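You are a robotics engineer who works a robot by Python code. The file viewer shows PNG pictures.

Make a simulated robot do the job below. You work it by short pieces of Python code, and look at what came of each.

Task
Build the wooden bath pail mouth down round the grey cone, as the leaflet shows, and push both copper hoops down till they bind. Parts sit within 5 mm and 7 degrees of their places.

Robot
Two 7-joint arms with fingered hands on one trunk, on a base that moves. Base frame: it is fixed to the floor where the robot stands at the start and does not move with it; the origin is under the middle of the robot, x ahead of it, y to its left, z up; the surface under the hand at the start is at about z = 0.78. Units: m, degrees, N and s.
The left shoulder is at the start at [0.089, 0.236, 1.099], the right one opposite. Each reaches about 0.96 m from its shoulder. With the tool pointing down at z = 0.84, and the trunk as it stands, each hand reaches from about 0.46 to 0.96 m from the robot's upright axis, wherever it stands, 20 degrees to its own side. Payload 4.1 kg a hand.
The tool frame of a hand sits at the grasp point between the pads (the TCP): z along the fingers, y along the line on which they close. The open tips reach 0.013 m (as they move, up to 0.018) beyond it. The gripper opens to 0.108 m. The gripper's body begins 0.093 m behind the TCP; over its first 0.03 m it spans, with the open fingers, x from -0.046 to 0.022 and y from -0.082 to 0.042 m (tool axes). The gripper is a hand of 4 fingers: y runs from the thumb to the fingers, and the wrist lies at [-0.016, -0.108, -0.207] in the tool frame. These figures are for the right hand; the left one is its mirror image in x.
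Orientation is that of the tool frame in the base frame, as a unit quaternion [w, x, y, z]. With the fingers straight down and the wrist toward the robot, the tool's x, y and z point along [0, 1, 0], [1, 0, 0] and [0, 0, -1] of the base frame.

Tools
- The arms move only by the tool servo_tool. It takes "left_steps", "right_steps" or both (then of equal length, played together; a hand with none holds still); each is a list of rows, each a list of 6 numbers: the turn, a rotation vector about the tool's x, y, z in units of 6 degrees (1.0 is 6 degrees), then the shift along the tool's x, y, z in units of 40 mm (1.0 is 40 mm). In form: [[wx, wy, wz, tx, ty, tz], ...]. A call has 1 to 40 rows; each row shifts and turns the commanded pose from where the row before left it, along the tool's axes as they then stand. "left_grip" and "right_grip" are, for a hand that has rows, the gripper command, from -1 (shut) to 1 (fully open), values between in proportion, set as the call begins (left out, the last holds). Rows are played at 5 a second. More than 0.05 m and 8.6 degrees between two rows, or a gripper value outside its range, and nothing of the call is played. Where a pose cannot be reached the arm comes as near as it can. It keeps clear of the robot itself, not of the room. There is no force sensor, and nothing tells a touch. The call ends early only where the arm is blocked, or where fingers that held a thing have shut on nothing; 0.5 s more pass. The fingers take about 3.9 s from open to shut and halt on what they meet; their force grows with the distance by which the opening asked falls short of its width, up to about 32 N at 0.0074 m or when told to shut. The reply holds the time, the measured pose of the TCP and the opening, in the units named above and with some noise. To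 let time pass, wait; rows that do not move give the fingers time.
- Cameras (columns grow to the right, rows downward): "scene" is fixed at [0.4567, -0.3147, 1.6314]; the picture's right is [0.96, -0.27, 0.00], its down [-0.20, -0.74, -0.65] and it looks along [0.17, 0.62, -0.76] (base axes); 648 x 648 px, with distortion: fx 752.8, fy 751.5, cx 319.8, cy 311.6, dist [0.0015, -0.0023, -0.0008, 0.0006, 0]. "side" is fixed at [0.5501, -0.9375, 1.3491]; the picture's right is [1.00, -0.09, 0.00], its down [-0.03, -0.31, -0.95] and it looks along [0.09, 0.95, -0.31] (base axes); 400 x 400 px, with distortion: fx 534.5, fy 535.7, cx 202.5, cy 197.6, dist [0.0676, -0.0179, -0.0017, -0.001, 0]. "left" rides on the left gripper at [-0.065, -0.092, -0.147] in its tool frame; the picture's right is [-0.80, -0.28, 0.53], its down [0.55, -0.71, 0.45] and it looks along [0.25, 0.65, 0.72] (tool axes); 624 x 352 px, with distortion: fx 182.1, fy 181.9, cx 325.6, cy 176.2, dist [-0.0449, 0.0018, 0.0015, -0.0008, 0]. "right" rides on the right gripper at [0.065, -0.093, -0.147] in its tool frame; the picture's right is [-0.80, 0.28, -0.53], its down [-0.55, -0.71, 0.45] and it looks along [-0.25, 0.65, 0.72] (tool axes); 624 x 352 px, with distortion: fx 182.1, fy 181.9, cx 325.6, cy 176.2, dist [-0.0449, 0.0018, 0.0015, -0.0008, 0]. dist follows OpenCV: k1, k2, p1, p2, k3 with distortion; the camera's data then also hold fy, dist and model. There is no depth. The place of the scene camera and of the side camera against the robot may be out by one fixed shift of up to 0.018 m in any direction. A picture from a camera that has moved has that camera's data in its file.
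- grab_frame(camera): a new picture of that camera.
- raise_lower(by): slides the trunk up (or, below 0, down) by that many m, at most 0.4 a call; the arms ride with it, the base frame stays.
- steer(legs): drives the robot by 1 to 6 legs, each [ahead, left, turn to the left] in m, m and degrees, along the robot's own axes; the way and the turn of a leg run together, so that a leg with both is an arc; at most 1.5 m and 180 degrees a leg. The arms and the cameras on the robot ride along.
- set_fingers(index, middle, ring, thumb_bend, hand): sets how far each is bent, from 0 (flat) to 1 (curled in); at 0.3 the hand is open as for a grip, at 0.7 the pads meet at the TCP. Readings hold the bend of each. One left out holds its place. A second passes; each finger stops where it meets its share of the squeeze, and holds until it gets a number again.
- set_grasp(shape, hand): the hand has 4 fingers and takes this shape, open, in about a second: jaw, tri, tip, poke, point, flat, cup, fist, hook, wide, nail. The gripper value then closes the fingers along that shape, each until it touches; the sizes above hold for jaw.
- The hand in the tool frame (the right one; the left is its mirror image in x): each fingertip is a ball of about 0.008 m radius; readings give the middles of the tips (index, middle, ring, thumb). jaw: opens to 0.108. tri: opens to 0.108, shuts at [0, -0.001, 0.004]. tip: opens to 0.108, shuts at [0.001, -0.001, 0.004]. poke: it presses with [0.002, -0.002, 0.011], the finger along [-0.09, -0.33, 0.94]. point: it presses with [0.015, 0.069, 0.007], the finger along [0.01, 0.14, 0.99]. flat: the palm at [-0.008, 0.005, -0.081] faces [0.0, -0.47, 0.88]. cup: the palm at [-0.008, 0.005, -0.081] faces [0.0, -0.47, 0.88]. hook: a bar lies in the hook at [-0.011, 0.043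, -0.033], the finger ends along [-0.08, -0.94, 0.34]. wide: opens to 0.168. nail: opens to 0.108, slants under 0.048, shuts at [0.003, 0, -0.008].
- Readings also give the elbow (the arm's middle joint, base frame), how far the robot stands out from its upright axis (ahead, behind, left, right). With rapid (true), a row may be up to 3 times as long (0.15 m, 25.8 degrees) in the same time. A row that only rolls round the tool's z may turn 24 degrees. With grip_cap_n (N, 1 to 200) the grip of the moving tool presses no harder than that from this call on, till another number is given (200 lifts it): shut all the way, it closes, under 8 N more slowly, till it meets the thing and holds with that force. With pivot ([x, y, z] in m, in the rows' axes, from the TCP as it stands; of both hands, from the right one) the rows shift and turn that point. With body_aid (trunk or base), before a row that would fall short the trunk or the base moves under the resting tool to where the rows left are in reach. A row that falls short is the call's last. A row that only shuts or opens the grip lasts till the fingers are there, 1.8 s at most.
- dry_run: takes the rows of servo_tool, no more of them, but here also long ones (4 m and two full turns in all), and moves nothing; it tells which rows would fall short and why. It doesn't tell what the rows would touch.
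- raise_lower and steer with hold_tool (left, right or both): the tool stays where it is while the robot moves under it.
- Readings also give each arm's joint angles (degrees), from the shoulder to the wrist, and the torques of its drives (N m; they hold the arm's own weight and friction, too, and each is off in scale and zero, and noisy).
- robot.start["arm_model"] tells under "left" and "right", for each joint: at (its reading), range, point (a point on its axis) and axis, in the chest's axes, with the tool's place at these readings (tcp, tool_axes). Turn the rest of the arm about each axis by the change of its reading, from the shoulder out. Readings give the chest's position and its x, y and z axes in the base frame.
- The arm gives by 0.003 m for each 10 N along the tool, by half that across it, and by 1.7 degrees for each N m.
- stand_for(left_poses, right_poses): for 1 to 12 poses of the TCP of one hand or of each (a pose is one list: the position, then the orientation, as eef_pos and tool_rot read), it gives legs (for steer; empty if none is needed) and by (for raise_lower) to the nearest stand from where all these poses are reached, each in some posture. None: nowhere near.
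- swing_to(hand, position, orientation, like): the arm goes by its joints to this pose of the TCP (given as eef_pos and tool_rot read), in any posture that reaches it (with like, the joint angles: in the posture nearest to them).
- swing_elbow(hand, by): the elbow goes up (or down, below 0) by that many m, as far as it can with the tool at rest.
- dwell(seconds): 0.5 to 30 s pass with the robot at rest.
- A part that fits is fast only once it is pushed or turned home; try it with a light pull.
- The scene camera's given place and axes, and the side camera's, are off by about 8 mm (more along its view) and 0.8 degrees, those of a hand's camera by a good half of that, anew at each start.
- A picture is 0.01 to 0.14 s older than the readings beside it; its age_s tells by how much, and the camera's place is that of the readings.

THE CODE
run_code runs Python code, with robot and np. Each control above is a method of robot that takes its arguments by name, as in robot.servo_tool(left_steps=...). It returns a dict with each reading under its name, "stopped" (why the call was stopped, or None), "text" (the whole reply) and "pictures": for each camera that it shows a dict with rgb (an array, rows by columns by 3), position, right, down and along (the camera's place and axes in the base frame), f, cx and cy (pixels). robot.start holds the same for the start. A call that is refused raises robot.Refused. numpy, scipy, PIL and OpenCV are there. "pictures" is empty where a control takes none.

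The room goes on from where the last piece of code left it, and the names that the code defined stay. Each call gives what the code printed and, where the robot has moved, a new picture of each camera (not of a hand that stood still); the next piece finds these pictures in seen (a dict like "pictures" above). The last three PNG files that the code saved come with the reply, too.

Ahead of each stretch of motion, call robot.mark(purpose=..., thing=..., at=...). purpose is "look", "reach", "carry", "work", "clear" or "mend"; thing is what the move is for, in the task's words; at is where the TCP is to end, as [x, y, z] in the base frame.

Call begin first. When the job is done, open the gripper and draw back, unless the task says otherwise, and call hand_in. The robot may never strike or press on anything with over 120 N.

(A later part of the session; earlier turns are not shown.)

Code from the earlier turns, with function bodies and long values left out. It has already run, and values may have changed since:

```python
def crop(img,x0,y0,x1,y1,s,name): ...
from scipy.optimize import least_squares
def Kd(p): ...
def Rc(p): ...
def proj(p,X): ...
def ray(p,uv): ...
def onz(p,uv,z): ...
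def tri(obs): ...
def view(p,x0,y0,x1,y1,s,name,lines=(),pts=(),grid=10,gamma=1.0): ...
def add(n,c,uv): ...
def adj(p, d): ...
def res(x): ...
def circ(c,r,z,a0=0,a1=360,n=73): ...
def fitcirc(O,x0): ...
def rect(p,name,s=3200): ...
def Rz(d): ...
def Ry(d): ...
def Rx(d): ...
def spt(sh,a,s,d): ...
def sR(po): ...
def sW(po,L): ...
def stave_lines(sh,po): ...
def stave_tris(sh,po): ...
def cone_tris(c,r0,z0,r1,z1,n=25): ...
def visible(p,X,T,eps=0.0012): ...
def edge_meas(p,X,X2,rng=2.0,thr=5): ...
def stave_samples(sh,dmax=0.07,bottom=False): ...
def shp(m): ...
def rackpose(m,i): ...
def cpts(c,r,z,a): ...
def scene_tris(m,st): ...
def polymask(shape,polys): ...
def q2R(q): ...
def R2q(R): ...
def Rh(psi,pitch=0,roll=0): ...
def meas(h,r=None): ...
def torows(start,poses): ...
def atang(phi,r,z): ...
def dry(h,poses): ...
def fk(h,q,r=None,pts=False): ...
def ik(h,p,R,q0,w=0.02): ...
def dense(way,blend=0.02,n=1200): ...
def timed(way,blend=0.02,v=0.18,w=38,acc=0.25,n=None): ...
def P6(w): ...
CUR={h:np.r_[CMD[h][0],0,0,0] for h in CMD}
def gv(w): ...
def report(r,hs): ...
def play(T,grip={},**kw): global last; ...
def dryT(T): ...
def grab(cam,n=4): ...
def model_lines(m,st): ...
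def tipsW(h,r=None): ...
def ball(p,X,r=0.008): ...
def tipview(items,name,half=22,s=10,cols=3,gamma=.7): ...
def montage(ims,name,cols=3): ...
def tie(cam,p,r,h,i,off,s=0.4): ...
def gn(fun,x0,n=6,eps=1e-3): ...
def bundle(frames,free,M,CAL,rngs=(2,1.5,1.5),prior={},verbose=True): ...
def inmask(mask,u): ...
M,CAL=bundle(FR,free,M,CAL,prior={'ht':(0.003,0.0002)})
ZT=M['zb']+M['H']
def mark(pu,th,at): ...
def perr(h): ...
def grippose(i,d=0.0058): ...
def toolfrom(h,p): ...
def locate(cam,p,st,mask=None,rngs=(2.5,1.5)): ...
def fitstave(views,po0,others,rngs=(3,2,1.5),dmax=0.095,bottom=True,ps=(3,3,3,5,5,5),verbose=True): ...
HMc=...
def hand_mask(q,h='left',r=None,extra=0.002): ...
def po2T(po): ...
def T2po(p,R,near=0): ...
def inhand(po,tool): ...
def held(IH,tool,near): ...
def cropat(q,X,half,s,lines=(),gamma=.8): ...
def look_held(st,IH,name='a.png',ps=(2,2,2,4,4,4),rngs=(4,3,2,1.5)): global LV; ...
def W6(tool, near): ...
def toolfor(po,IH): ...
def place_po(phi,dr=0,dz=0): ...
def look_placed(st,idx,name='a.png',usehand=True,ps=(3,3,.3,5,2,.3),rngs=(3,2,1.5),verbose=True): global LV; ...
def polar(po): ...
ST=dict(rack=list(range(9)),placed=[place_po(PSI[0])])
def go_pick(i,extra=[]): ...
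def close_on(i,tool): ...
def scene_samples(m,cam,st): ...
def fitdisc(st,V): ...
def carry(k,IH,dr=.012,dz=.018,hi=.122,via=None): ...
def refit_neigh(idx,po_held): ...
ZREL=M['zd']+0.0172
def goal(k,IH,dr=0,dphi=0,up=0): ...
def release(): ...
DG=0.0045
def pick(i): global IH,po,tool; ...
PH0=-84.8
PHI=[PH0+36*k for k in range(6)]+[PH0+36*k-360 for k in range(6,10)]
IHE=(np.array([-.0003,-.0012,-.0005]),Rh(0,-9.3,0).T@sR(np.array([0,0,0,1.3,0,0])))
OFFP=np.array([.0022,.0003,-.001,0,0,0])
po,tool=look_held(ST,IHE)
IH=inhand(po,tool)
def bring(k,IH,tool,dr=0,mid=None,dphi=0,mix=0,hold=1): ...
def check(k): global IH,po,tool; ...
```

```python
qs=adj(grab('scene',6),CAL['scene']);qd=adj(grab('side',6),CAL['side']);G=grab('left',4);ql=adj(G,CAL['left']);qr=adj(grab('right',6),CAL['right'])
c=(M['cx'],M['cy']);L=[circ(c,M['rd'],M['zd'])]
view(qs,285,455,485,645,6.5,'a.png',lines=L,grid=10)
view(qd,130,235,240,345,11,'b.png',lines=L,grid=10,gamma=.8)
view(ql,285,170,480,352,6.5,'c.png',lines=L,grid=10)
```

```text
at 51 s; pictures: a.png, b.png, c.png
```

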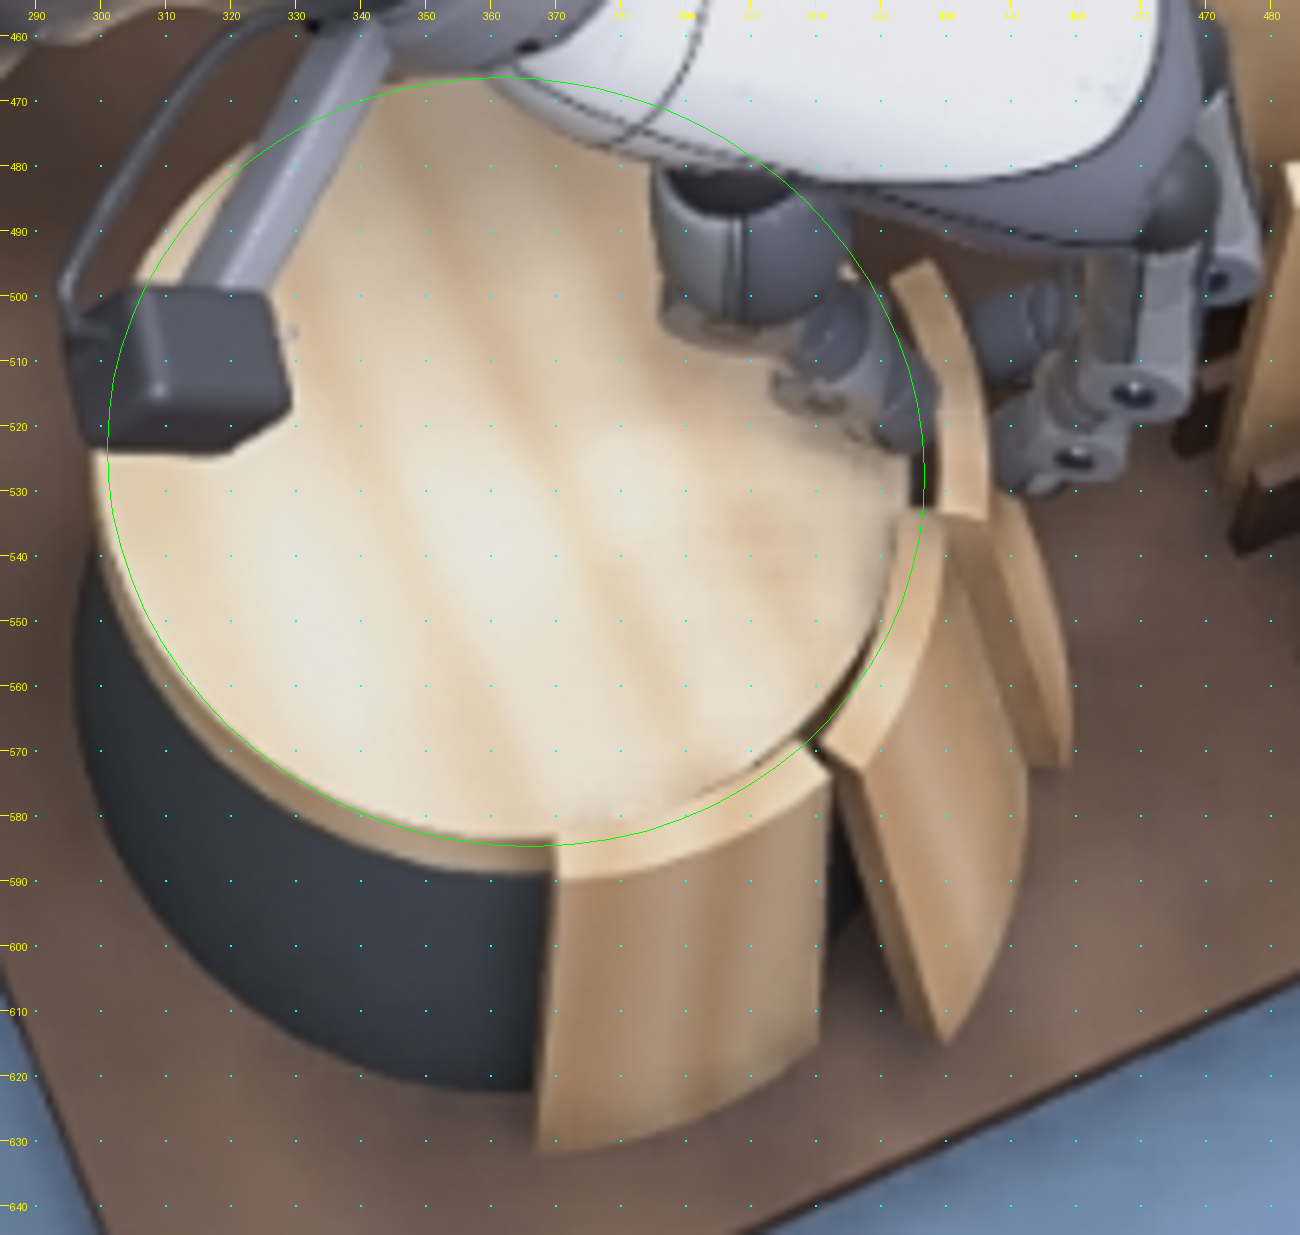

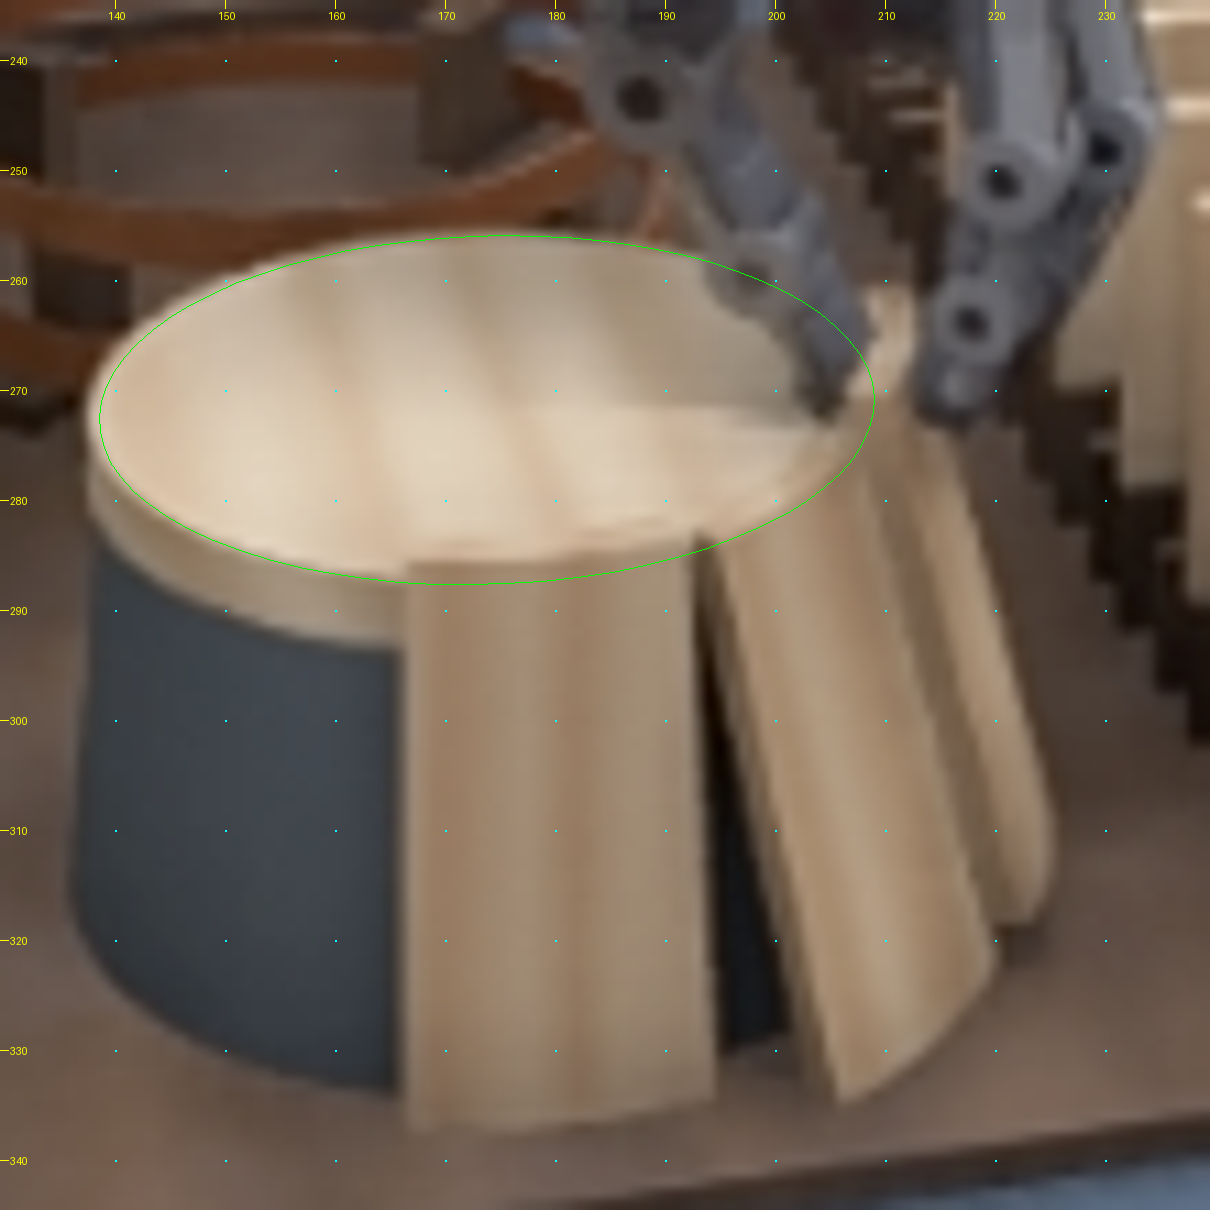

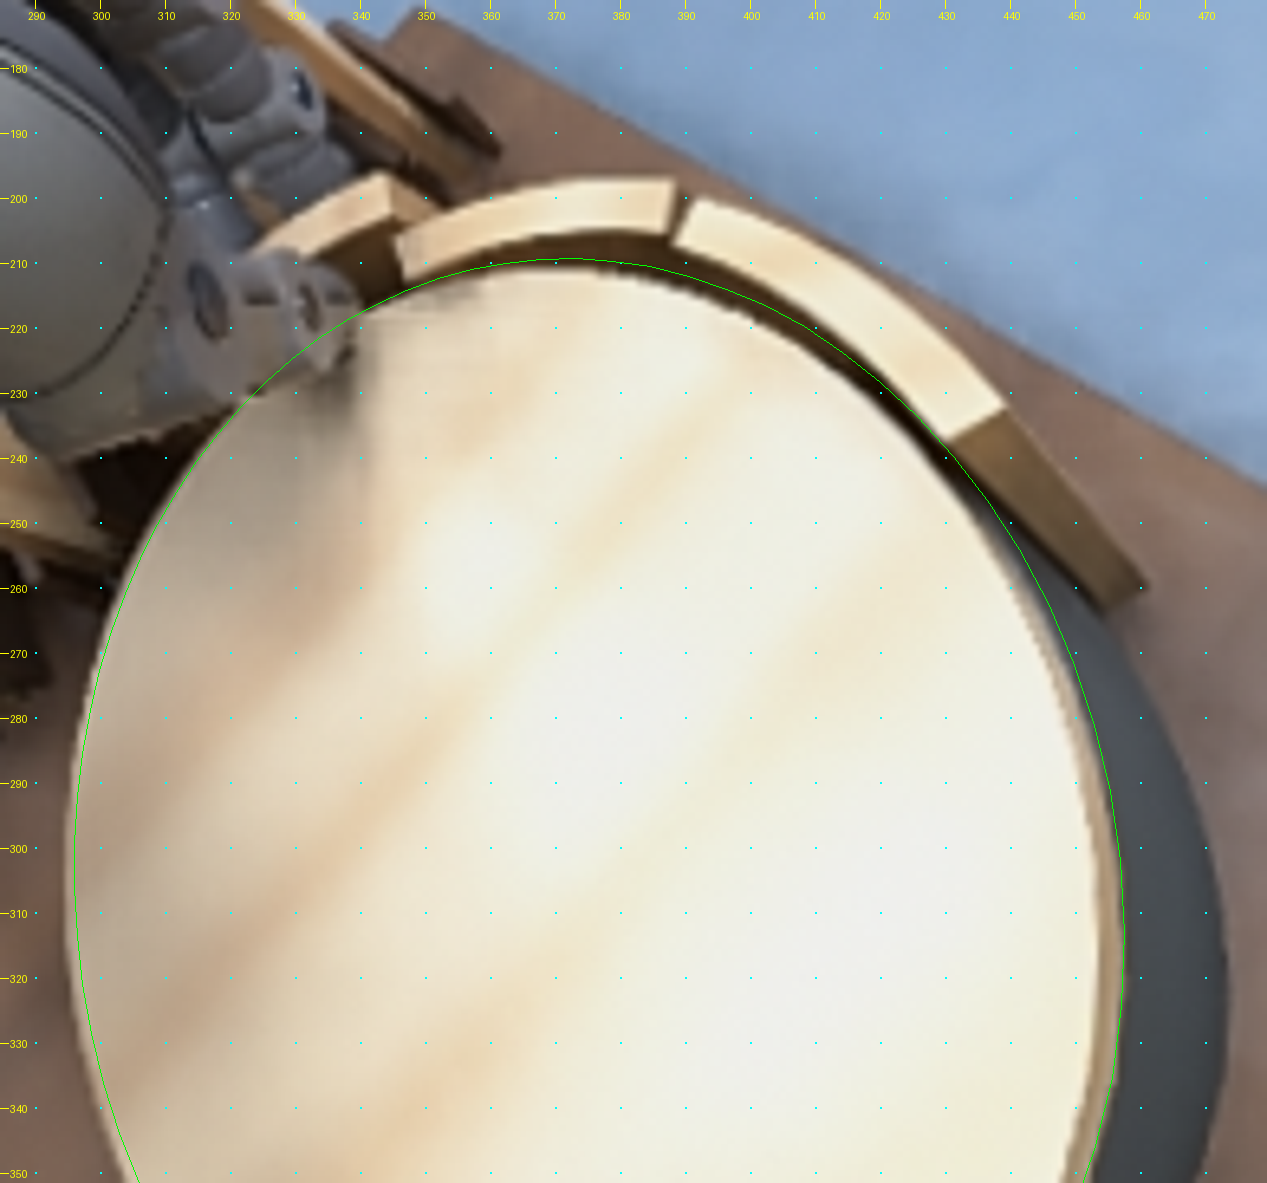

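```python
def posefrom(pts,po0):
    sh=shp(M)
    def f(x):
        p_=po0+x*[1e-3,1e-3,1e-3,1,1,1];return np.concatenate([proj(q,sW(p_,spt(sh,a,s_,d)))[0]-uv for q,(a,s_,d),uv in pts]+[x*.01])
    s=least_squares(f,np.zeros(6));print('res',np.abs(s.fun).max().round(2));return po0+s.x*[1e-3,1e-3,1e-3,1,1,1]
p1=posefrom([(qs,(-1,1,0),(417,572.5)),(qs,(-1,-1,0),(411,569)),(qs,(1,1,0),(429.7,533)),(qs,(-1,1,.1),(430,615)),(qd,(-1,1,.1),(206,335)),(qd,(1,1,.1),(220,322)),(ql,(-1,1,0),(388.5,197)),(ql,(1,-1,0),(346.5,213))],ST['placed'][1])
p2=posefrom([(qs,(-1,1,0),(436.5,534.5)),(qs,(1,1,0),(427.5,494.5)),(qs,(-1,1,.1),(448.7,572.7)),(qd,(-1,1,.1),(223.3,318.7)),(ql,(-1,1,0),(344.3,196)),(ql,(-1,-1,0),(345,203))],po)
ST['disc']=np.array([-.002,.002]);fitdisc(ST,[(qs,hand_mask(qs)),(qd,hand_mask(qd))])
ql,E=locate('left',G,ST,HMc)
V=[(ql,HMc),(qs,hand_mask(qs)),(qd,hand_mask(qd))]
p1=fitstave(V,p1,scene_tris(M,dict(ST,placed=[ST['placed'][0],p2])),rngs=(2,1.5));p2=fitstave(V,p2,scene_tris(M,dict(ST,placed=[ST['placed'][0],p1])),rngs=(2,1.5))
for p_ in(p1,p2): print(polar(p_),'foot corners over board',((sW(p_,spt(shp(M),[-1,1],-1,.1))[:,2]-M['zb'])*1e3).round(1))
L=stave_lines(shp(M),p1)+[(l,(255,0,0)) for l in stave_lines(shp(M),p2)];c=sW(p1,np.array([0,0.02,-.045]))
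montage([cropat(ql,c,70,3.3,L),cropat(qs,c,65,3.54,L),cropat(qd,c,45,5.1,L)],'a.png')
```

```text
res 1.34
res 0.81
disc offset mm [-1.72  2.13] [0.13 0.16]
stave fit d(mm,deg) [-0.3   0.12 -0.79 -0.62 -0.07  0.13] sd [0.19 0.21 0.22 0.36 0.14 0.38] n [31, 63, 65] med 0.13
stave fit d(mm,deg) [-0.23  0.16  0.01 -0.35 -0.04 -0.04] sd [0.29 0.34 0.47 0.48 0.18 0.77] n [14, 41, 35] med 0.21
{'top': (70.4, -46.59), 'foot': (94.6, -43.1), 'yaw,lean,side': (-37.65, -8.82, 1.12), 'dz': -1.0} foot corners over board [-0.1  0.8]
{'top': (71.4, -13.89), 'foot': (96.1, -14.31), 'yaw,lean,side': (-8.98, -8.78, -1.61), 'dz': 8.3} foot corners over board [10.4  9.1]
at 51 s; pictures: a.png
```

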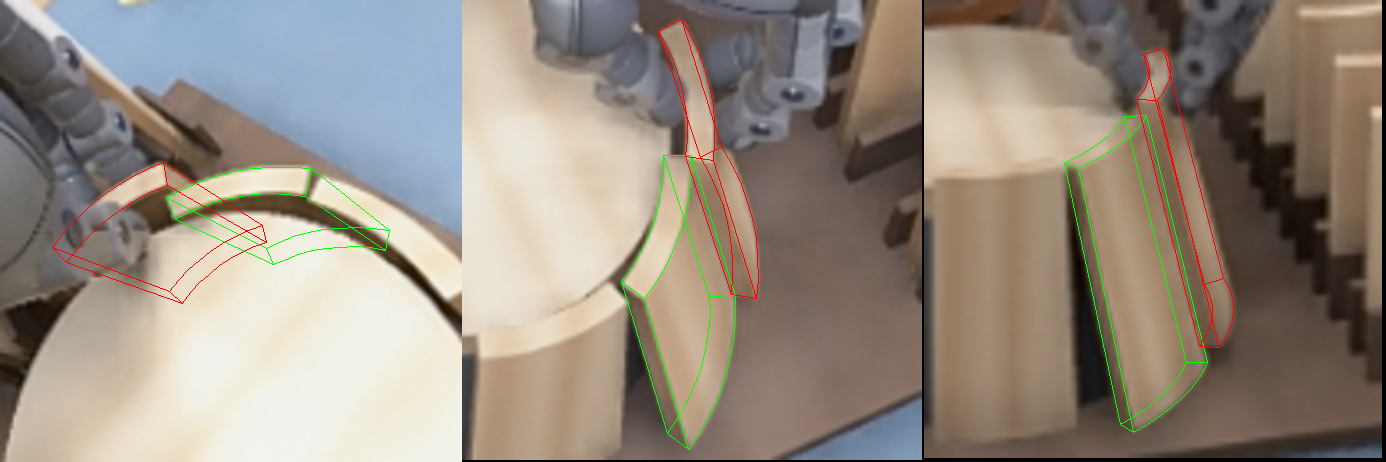

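```python
ST['placed'][1]=p1
def rad(phi): return np.array([np.cos(np.radians(phi)),np.sin(np.radians(phi)),0])
c=CUR['left'].copy();e=c+np.r_[rad(-15)*.028+[0,0,.014],0,0,0];m_=c+np.r_[rad(-15)*.012+[0,0,.003],0,0,0]
mark('mend','stave',e)
r=play({'left':timed([c,m_,e],blend=.006,v=.03,acc=.04)})
po,tool=look_held(ST,IHE,ps=(2,2,2,5,8,5),rngs=(7,5,4,3,2,1.5));IH=inhand(po,tool);print(IH[0],polar(po));refit_neigh([0,1],po)
```

```text
left pos [ 0.6862 -0.035   0.9139] err mm [-1.3 -2.2  2.6] rot err [ 0.27 -0.14  0.26] w 0.0046 q [69.3, 30.5, -60.7, 106.8, 35.3, -83.5, 68.1]
   tips [[-0.0106, 0.0078, 0.0034], [0.0093, 0.0081, 0.0037], [0.0271, -0.0037, -0.0712], [-0.0013, -0.0111, 0.0026]] bend [0.7, 0.7, 1.0, 0.67] tq [23.55, 6.16, 10.53, 2.54, -1.56, 0.37, 0.08]
clock 53.4 stopped None chest [0.003, -0.0014, 1.0886]
stave fit d(mm,deg) [ 0.59  0.12 -0.28 -0.   -1.26  0.01] sd [0.26 0.26 0.4  0.45 0.19 0.33] n [45, 43, 34] med 0.16
E [-0.2  0.8 -1.4  0.7 -0.3 -0.3] tool-reading mm [-1.2 -0.4 -0.5] stave [  0.6843  -0.0352   0.9135 -14.2324  -0.039   -0.368 ]
[-0.     -0.0007 -0.0002] {'top': (99.1, -14.75), 'foot': (108.5, -15.04), 'yaw,lean,side': (-14.23, -0.04, -0.37), 'dz': 22.4}
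stave fit d(mm,deg) [ 0.1   0.44 -0.19 -0.14 -0.25 -0.03] sd [0.15 0.09 0.18 0.28 0.11 0.18] n [60, 76, 62] med 0.18
0 {'top': (71.5, -84.81), 'foot': (81.3, -84.84), 'yaw,lean,side': (-84.78, -0.24, -0.03), 'dz': -0.1}
stave fit d(mm,deg) [ 1.45 -1.63  0.41  0.11  3.27 -0.33] sd [0.17 0.21 0.2  0.43 0.32 0.4 ] n [39, 49, 63] med 0.28
1 {'top': (72.6, -46.64), 'foot': (91.3, -43.9), 'yaw,lean,side': (-37.54, -5.56, 0.79), 'dz': -0.6}
disc offset mm [-1.65  1.97] [0.1  0.13]
at 53 s; pictures: scene, left, side, a.png
```

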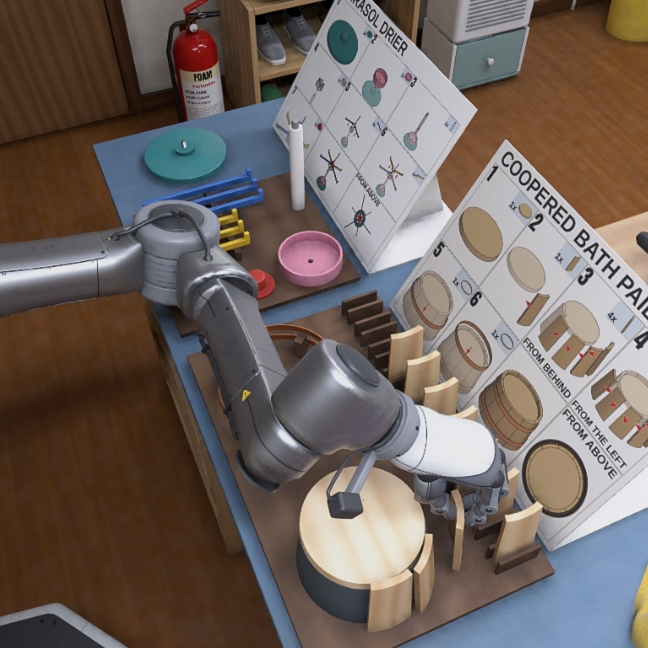

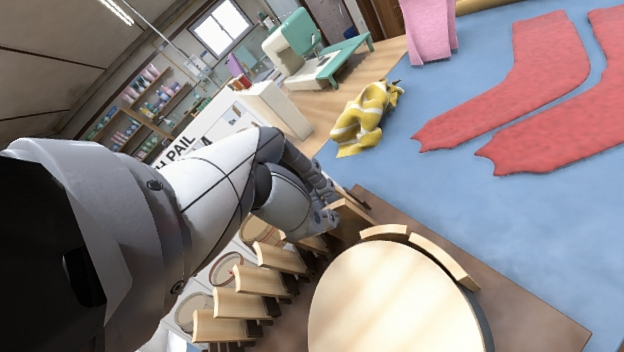

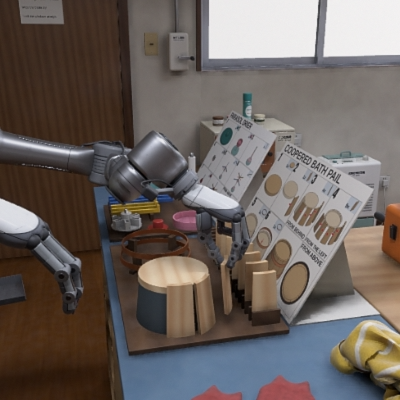

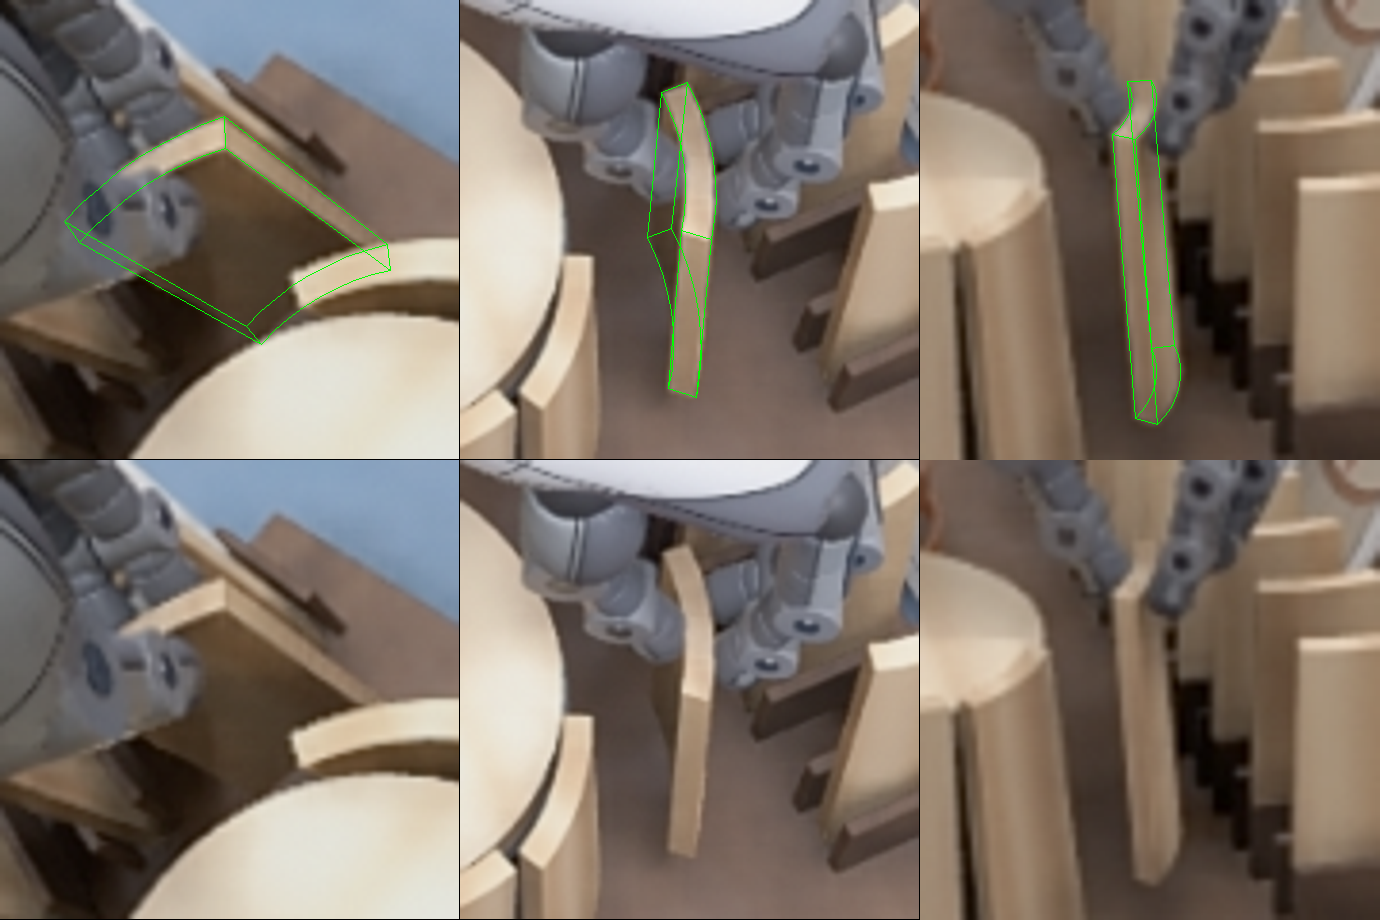

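```python
ST['placed'][1]=np.r_[atang(-46.5,.074,ZT),-38,0,0];refit_neigh([1],po)
L=stave_lines(shp(M),ST['placed'][1]);c=sW(ST['placed'][1],np.array([0,0.0,-.045]))
montage([cropat(LV['left'],c,70,3.3,L),cropat(LV['scene'],c,50,4.6,L),cropat(LV['side'],c,40,5.75,L),cropat(LV['left'],c,70,3.3),cropat(LV['scene'],c,50,4.6),cropat(LV['side'],c,40,5.75)],'a.png')
```

```text
stave fit d(mm,deg) [-0.99  0.99 -0.1   0.5  -1.83  0.38] sd [0.16 0.2  0.18 0.25 0.12 0.33] n [34, 76, 75] med 0.13
1 {'top': (72.6, -46.53), 'foot': (85.0, -44.75), 'yaw,lean,side': (-37.5, -1.83, 0.38), 'dz': -0.1}
disc offset mm [-1.65  1.97] [0.1  0.13]
at 53 s; pictures: a.png
```

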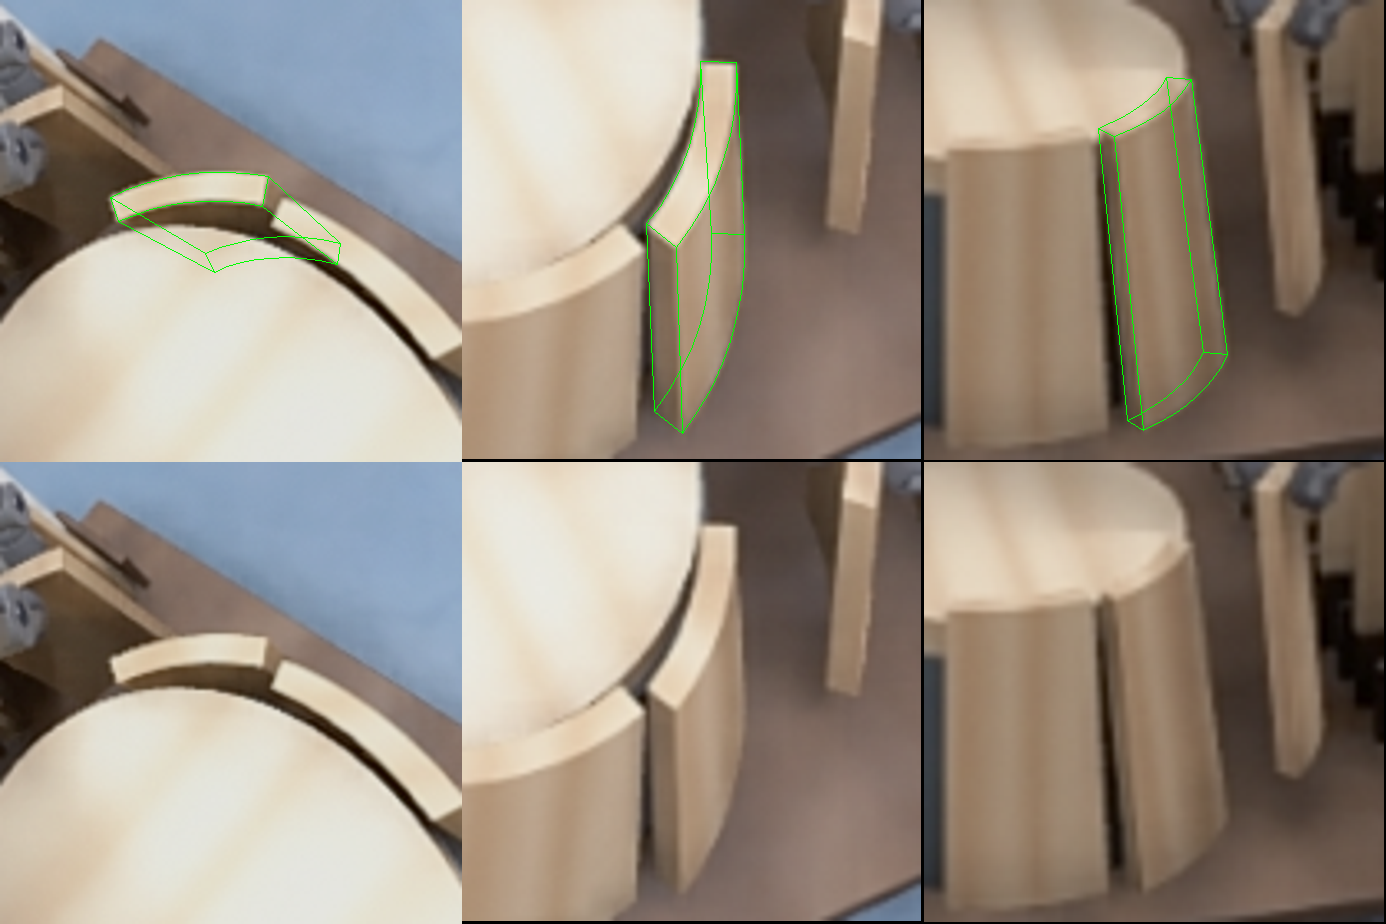

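```python
def footpo(phi,rf,h,lean,yaw=None):
    p_=np.r_[0,0,0,phi if yaw is None else yaw,lean,0];p_[:3]=atang(phi,rf,M['zb']+h)-sW(p_,np.array([M['k']*.1,0,-.1]));return p_
OFF=CUR['left']-W6(tool,CUR['left'][3])
way=[CUR['left']]+[toolfor(p_,IH)+OFF for p_ in (footpo(-31,.112,.024,3),footpo(-46,.109,.024,6),footpo(-47,.094,.024,6),footpo(-49,.0845,.024,6))]
T=np.r_[timed(way,blend=.01,v=.035,w=20,acc=.04)];print(len(T));mark('mend','stave',way[-1])
r=play({'left':T})
IHf=IH
po,tool=look_held(ST,IHf,ps=(2,2,2,5,8,5),rngs=(7,5,4,3,2,1.5));print(polar(po))
ST['placed'][1]=np.r_[atang(-48,.071,ZT),-47,0,0];refit_neigh([0,1],po)
```

```text
171
Traceback (most recent call last):
  File "code42", line 7, in <module>
    r=play({'left':T})
  File "code11", line 33, in play
    r=robot.servo_tool(**args);last=r
Refused: the rows must be a list of 1 to 40 entries
at 53 s; pictures: none, as the robot has not moved
```

```python
def footpo(phi,rf,h,lean,yaw=None):
    p_=np.array([0,0,0,phi if yaw is None else yaw,lean,0],float);p_[:3]=atang(phi,rf,M['zb']+h)-sW(p_,np.array([M['k']*.1,0,-.1]));return p_
_play=play;ZMIN=0.884
def play(T,grip={},**kw):
    for h,tr in T.items():
        a=np.array(tr,float);assert a[:,2].min()>ZMIN and a[:,2].max()<1.2 and a[:,0].min()>.35 and a[:,0].max()<.78 and abs(a[:,1]).max()<.46,'out of bounds'
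    return _play(T,grip,**kw)
way=[CUR['left']]+[toolfor(p_,IH)+OFF for p_ in (footpo(-31,.112,.024,3),footpo(-46,.109,.024,6),footpo(-47,.094,.024,6),footpo(-49,.0845,.024,6))]
print(np.array(way))
T=timed(way,blend=.01,v=.035,w=20,acc=.04);print(len(T));assert len(T)<25;mark('mend','stave',way[-1])
r=play({'left':T})
IHf=IH
po,tool=look_held(ST,IHf,ps=(2,2,2,5,8,5),rngs=(7,5,4,3,2,1.5));print(polar(po))
ST['placed'][1]=np.r_[atang(-48,.071,ZT),-47,0,0];refit_neigh([0,1],po)
```

```text
[[  0.6875  -0.0328   0.9113 -15.6783  -8.1443  -0.5009]
 [  0.684   -0.0633   0.9132 -32.4901  -5.0979  -0.1975]
 [  0.668   -0.0871   0.9132 -47.486   -2.0987  -0.2642]
 [  0.6563  -0.0774   0.9132 -48.486   -2.0987  -0.2642]
 [  0.6476  -0.0725   0.9132 -50.486   -2.0987  -0.2642]]
16
left pos [ 0.6461 -0.0737  0.9146] err mm [-1.5 -1.2  1.4] rot err [ 0.04 -0.1   0.01] w 0.0047 q [72.3, 32.1, -58.5, 105.3, 59.4, -69.5, 34.6]
   tips [[-0.0106, 0.0078, 0.0034], [0.0093, 0.0081, 0.0037], [0.0271, -0.0037, -0.0712], [-0.0013, -0.0111, 0.0026]] bend [0.7, 0.7, 1.0, 0.67] tq [24.54, 5.52, 10.88, 1.73, -1.2, 0.57, 0.05]
clock 57.1 stopped None chest [0.0031, -0.0015, 1.0886]
stave fit d(mm,deg) [-0.23  0.17  0.15 -0.13 -1.16  0.18] sd [0.25 0.24 0.32 0.43 0.16 0.4 ] n [25, 42, 45] med 0.17
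E [-0.7  1.5 -2.5  0.8 -0.5 -0.7] tool-reading mm [-0.1 -0.4 -0.1] stave [  0.6453  -0.0734   0.9147 -49.2985   4.8355  -0.0777]
{'top': (85.1, -48.13), 'foot': (86.1, -48.23), 'yaw,lean,side': (-49.3, 4.84, -0.08), 'dz': 23.6}
stave fit d(mm,deg) [-0.01 -0.11 -0.05  0.01  0.11 -0.03] sd [0.19 0.11 0.17 0.36 0.13 0.2 ] n [50, 76, 62] med 0.17
0 {'top': (71.6, -84.83), 'foot': (81.2, -84.9), 'yaw,lean,side': (-84.77, -0.13, -0.07), 'dz': -0.2}
stave fit d(mm,deg) [-0.85 -0.25  0.   -3.03  0.01  0.14] sd [0.38 0.34 0.25 0.97 0.6  0.87] n [23, 15, 19] med 0.2
1 {'top': (70.6, -48.65), 'foot': (80.0, -48.64), 'yaw,lean,side': (-50.03, 0.01, 0.14), 'dz': 0.0}
disc offset mm [-1.61  1.96] [0.13 0.17]
at 57 s; pictures: scene, left, side, a.png
```

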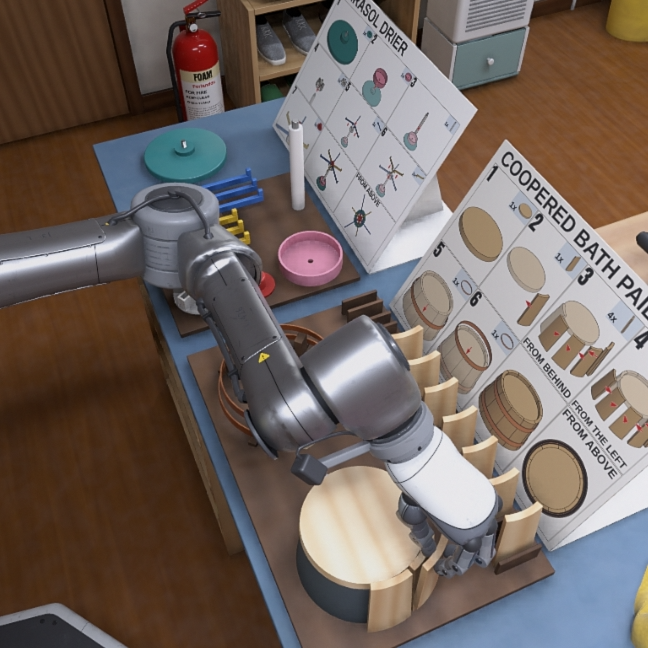

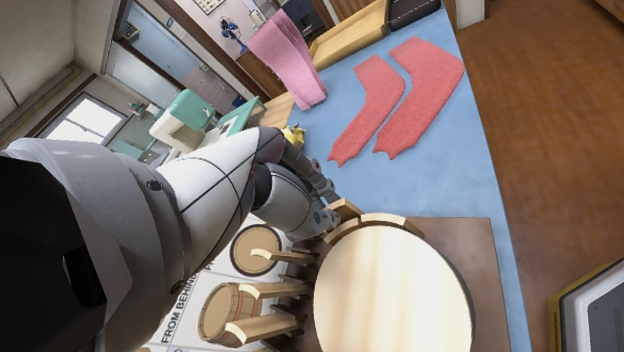

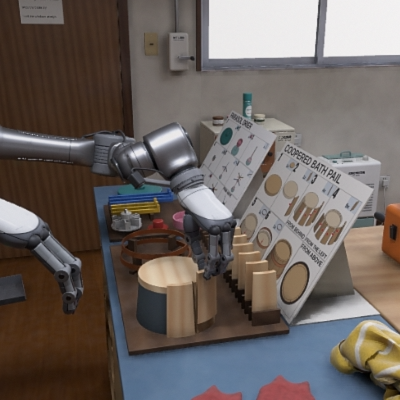

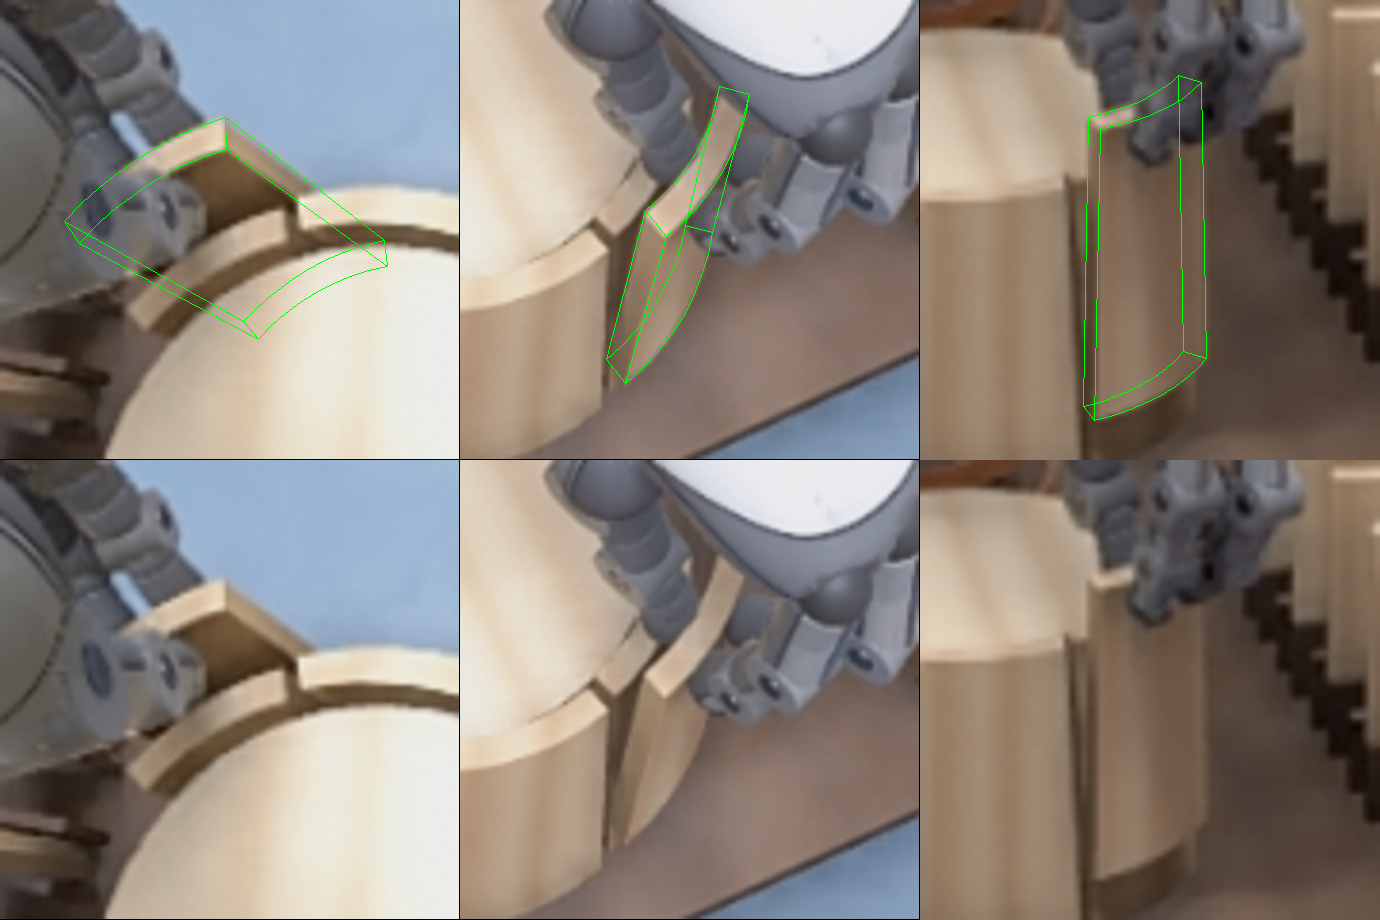

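```python
IH=IHf;OFF=CUR['left']-W6(tool,CUR['left'][3])
way=[CUR['left']]+[toolfor(p_,IH)+OFF for p_ in (footpo(-46,.102,.024,4),footpo(-25,.103,.02,2),footpo(-5,.1,.016,0))]+[goal(2,IH,.004,9,.003)+OFF]
T=timed(way,blend=.012,v=.06,w=30,acc=.08);print(len(T));mark('carry','stave',goal(2,IH))
r=play({'left':T})
po,tool=look_held(ST,IH);IH=inhand(po,tool);print(IH[0],polar(po),PHI[2]+9)
ST['placed'][1]=np.r_[atang(-46.5,.0703,ZT),-47,0,0];refit_neigh([0,1],po)
```

```text
13
left pos [ 0.6647 -0.0151  0.9025] err mm [-1.3 -1.7  1.3] rot err [-0.07  0.3  -0.13] w 0.0041 q [67.7, 30.3, -61.8, 111.3, 31.3, -93.4, 78.1]
   tips [[-0.0106, 0.0078, 0.0034], [0.0093, 0.0081, 0.0037], [0.0271, -0.0037, -0.0712], [-0.0013, -0.0111, 0.0026]] bend [0.7, 0.7, 1.0, 0.67] tq [23.68, 4.9, 10.37, 2.25, -1.5, 0.1, 0.03]
clock 60.2 stopped None chest [0.003, -0.0014, 1.0886]
stave fit d(mm,deg) [-0.14  0.13  0.22 -0.49 -0.03  0.3 ] sd [0.3  0.27 0.45 0.7  0.34 0.73] n [23, 26, 33] med 0.2
E [-0.9 -2.1  0.2 -0.2 -0.1 -0.5] tool-reading mm [-1.2 -0.7  0.2] stave [ 0.6627 -0.0157  0.903  -4.4637  0.0554  0.416 ]
[ 0.0001 -0.0008 -0.0004] {'top': (74.3, -4.34), 'foot': (83.7, -3.86), 'yaw,lean,side': (-4.46, 0.06, 0.42), 'dz': 11.9} -3.799999999999997
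stave fit d(mm,deg) [-0.14 -0.23  0.14  0.35  0.01  0.01] sd [0.16 0.09 0.18 0.26 0.11 0.18] n [66, 76, 61] med 0.16
0 {'top': (71.8, -84.95), 'foot': (81.4, -84.95), 'yaw,lean,side': (-84.41, -0.12, -0.05), 'dz': -0.1}
stave fit d(mm,deg) [ 0.45  0.1  -0.03 -0.03 -0.12  0.5 ] sd [0.17 0.16 0.19 0.26 0.13 0.31] n [32, 65, 63] med 0.13
1 {'top': (70.5, -46.18), 'foot': (80.2, -45.66), 'yaw,lean,side': (-47.03, -0.12, 0.5), 'dz': -0.0}
disc offset mm [-1.62  2.  ] [0.11 0.15]
at 60 s; pictures: scene, left, side, a.png
```

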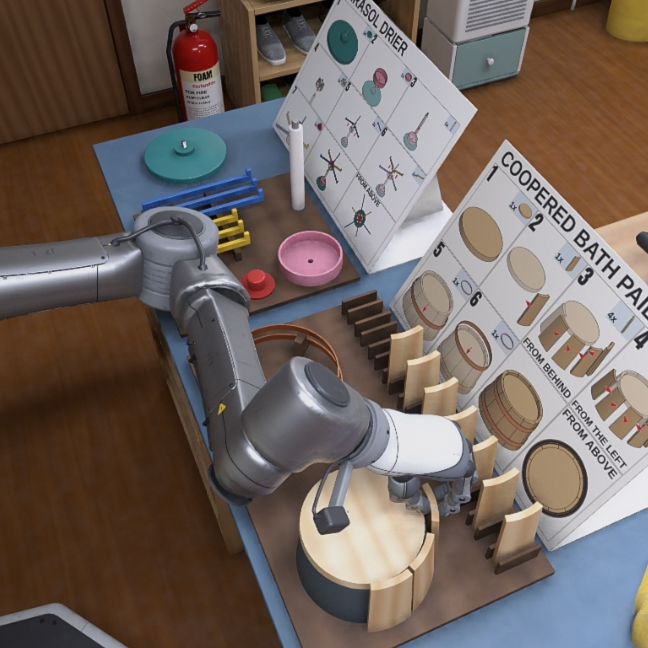

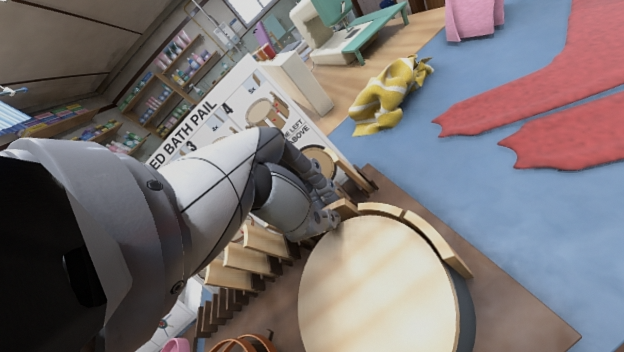

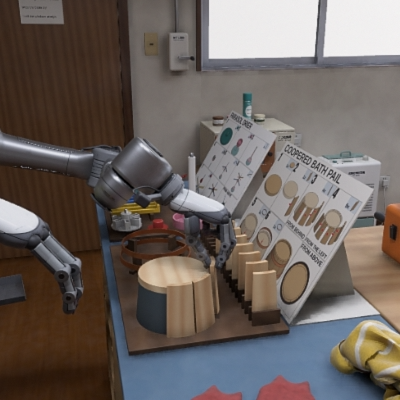

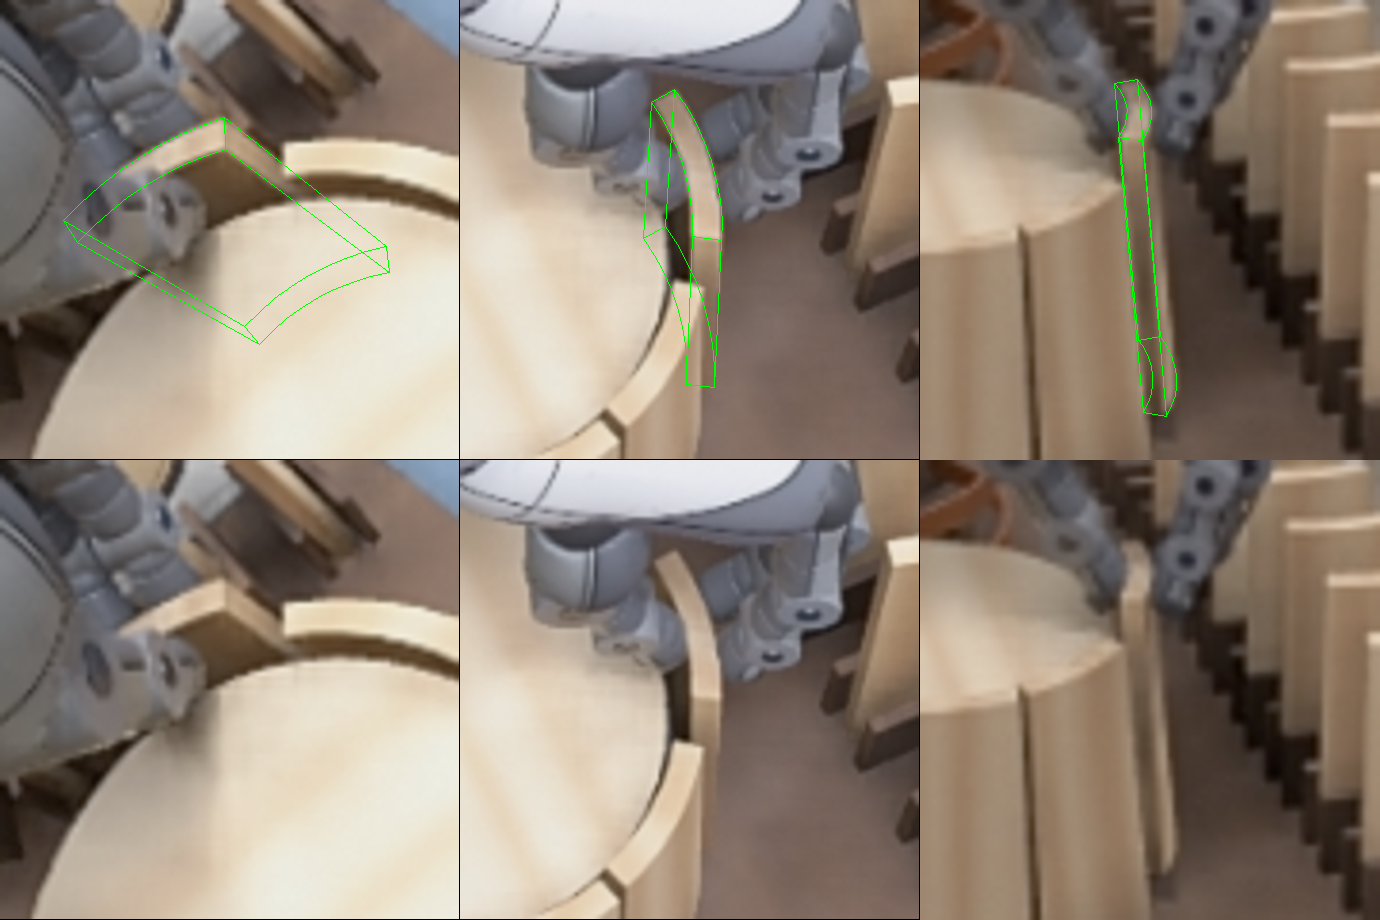

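```python
ZREL=M['zd']+0.0178
r=bring(2,IH,tool,mid=(0,5.5,.0005),dphi=0.);check(2);ST['placed'][1]=np.r_[atang(-48,.0706,ZT),-47.5,0,0];refit_neigh([1],po)
```

```text
left pos [ 0.6602 -0.0235  0.9007] err mm [-1.1  0.2  2. ] rot err [-0.12  0.21  0.02] w 0.0047 q [66.8, 31.8, -61.3, 112.4, 33.0, -87.2, 72.1]
   tips [[-0.0106, 0.0078, 0.0034], [0.0093, 0.0081, 0.0037], [0.0271, -0.0037, -0.0712], [-0.0013, -0.0111, 0.0026]] bend [0.7, 0.7, 1.0, 0.67] tq [22.82, 5.52, 10.29, 2.51, -1.53, 0.3, 0.06]
clock 63.2 stopped None chest [0.0029, -0.0013, 1.0886]
stave fit d(mm,deg) [-0.01 -0.11 -0.06  0.65  0.14 -0.07] sd [0.26 0.32 0.38 0.63 0.25 0.81] n [16, 26, 24] med 0.19
E [-0.8 -0.3 -1.   0.5 -0.4 -0.9] tool-reading mm [-1.2 -0.3 -0.1] stave [  0.6581  -0.0236   0.9008 -11.9262   0.3016  -0.2607]
[-0.     -0.0008 -0.0003] {'top': (70.9, -11.03), 'foot': (79.8, -11.46), 'yaw,lean,side': (-11.93, 0.3, -0.26), 'dz': 9.8} aim -12.799999999999997 tcp over ZREL 0.0006
stave fit d(mm,deg) [ 0.09 -0.96 -0.16 -2.56 -0.24 -0.09] sd [0.21 0.2  0.19 0.47 0.14 0.38] n [31, 52, 64] med 0.22
1 {'top': (71.4, -48.46), 'foot': (81.2, -48.77), 'yaw,lean,side': (-50.06, -0.24, -0.09), 'dz': -0.2}
disc offset mm [-1.69  2.1 ] [0.12 0.14]
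at 63 s; pictures: scene, left, side, a.png
```

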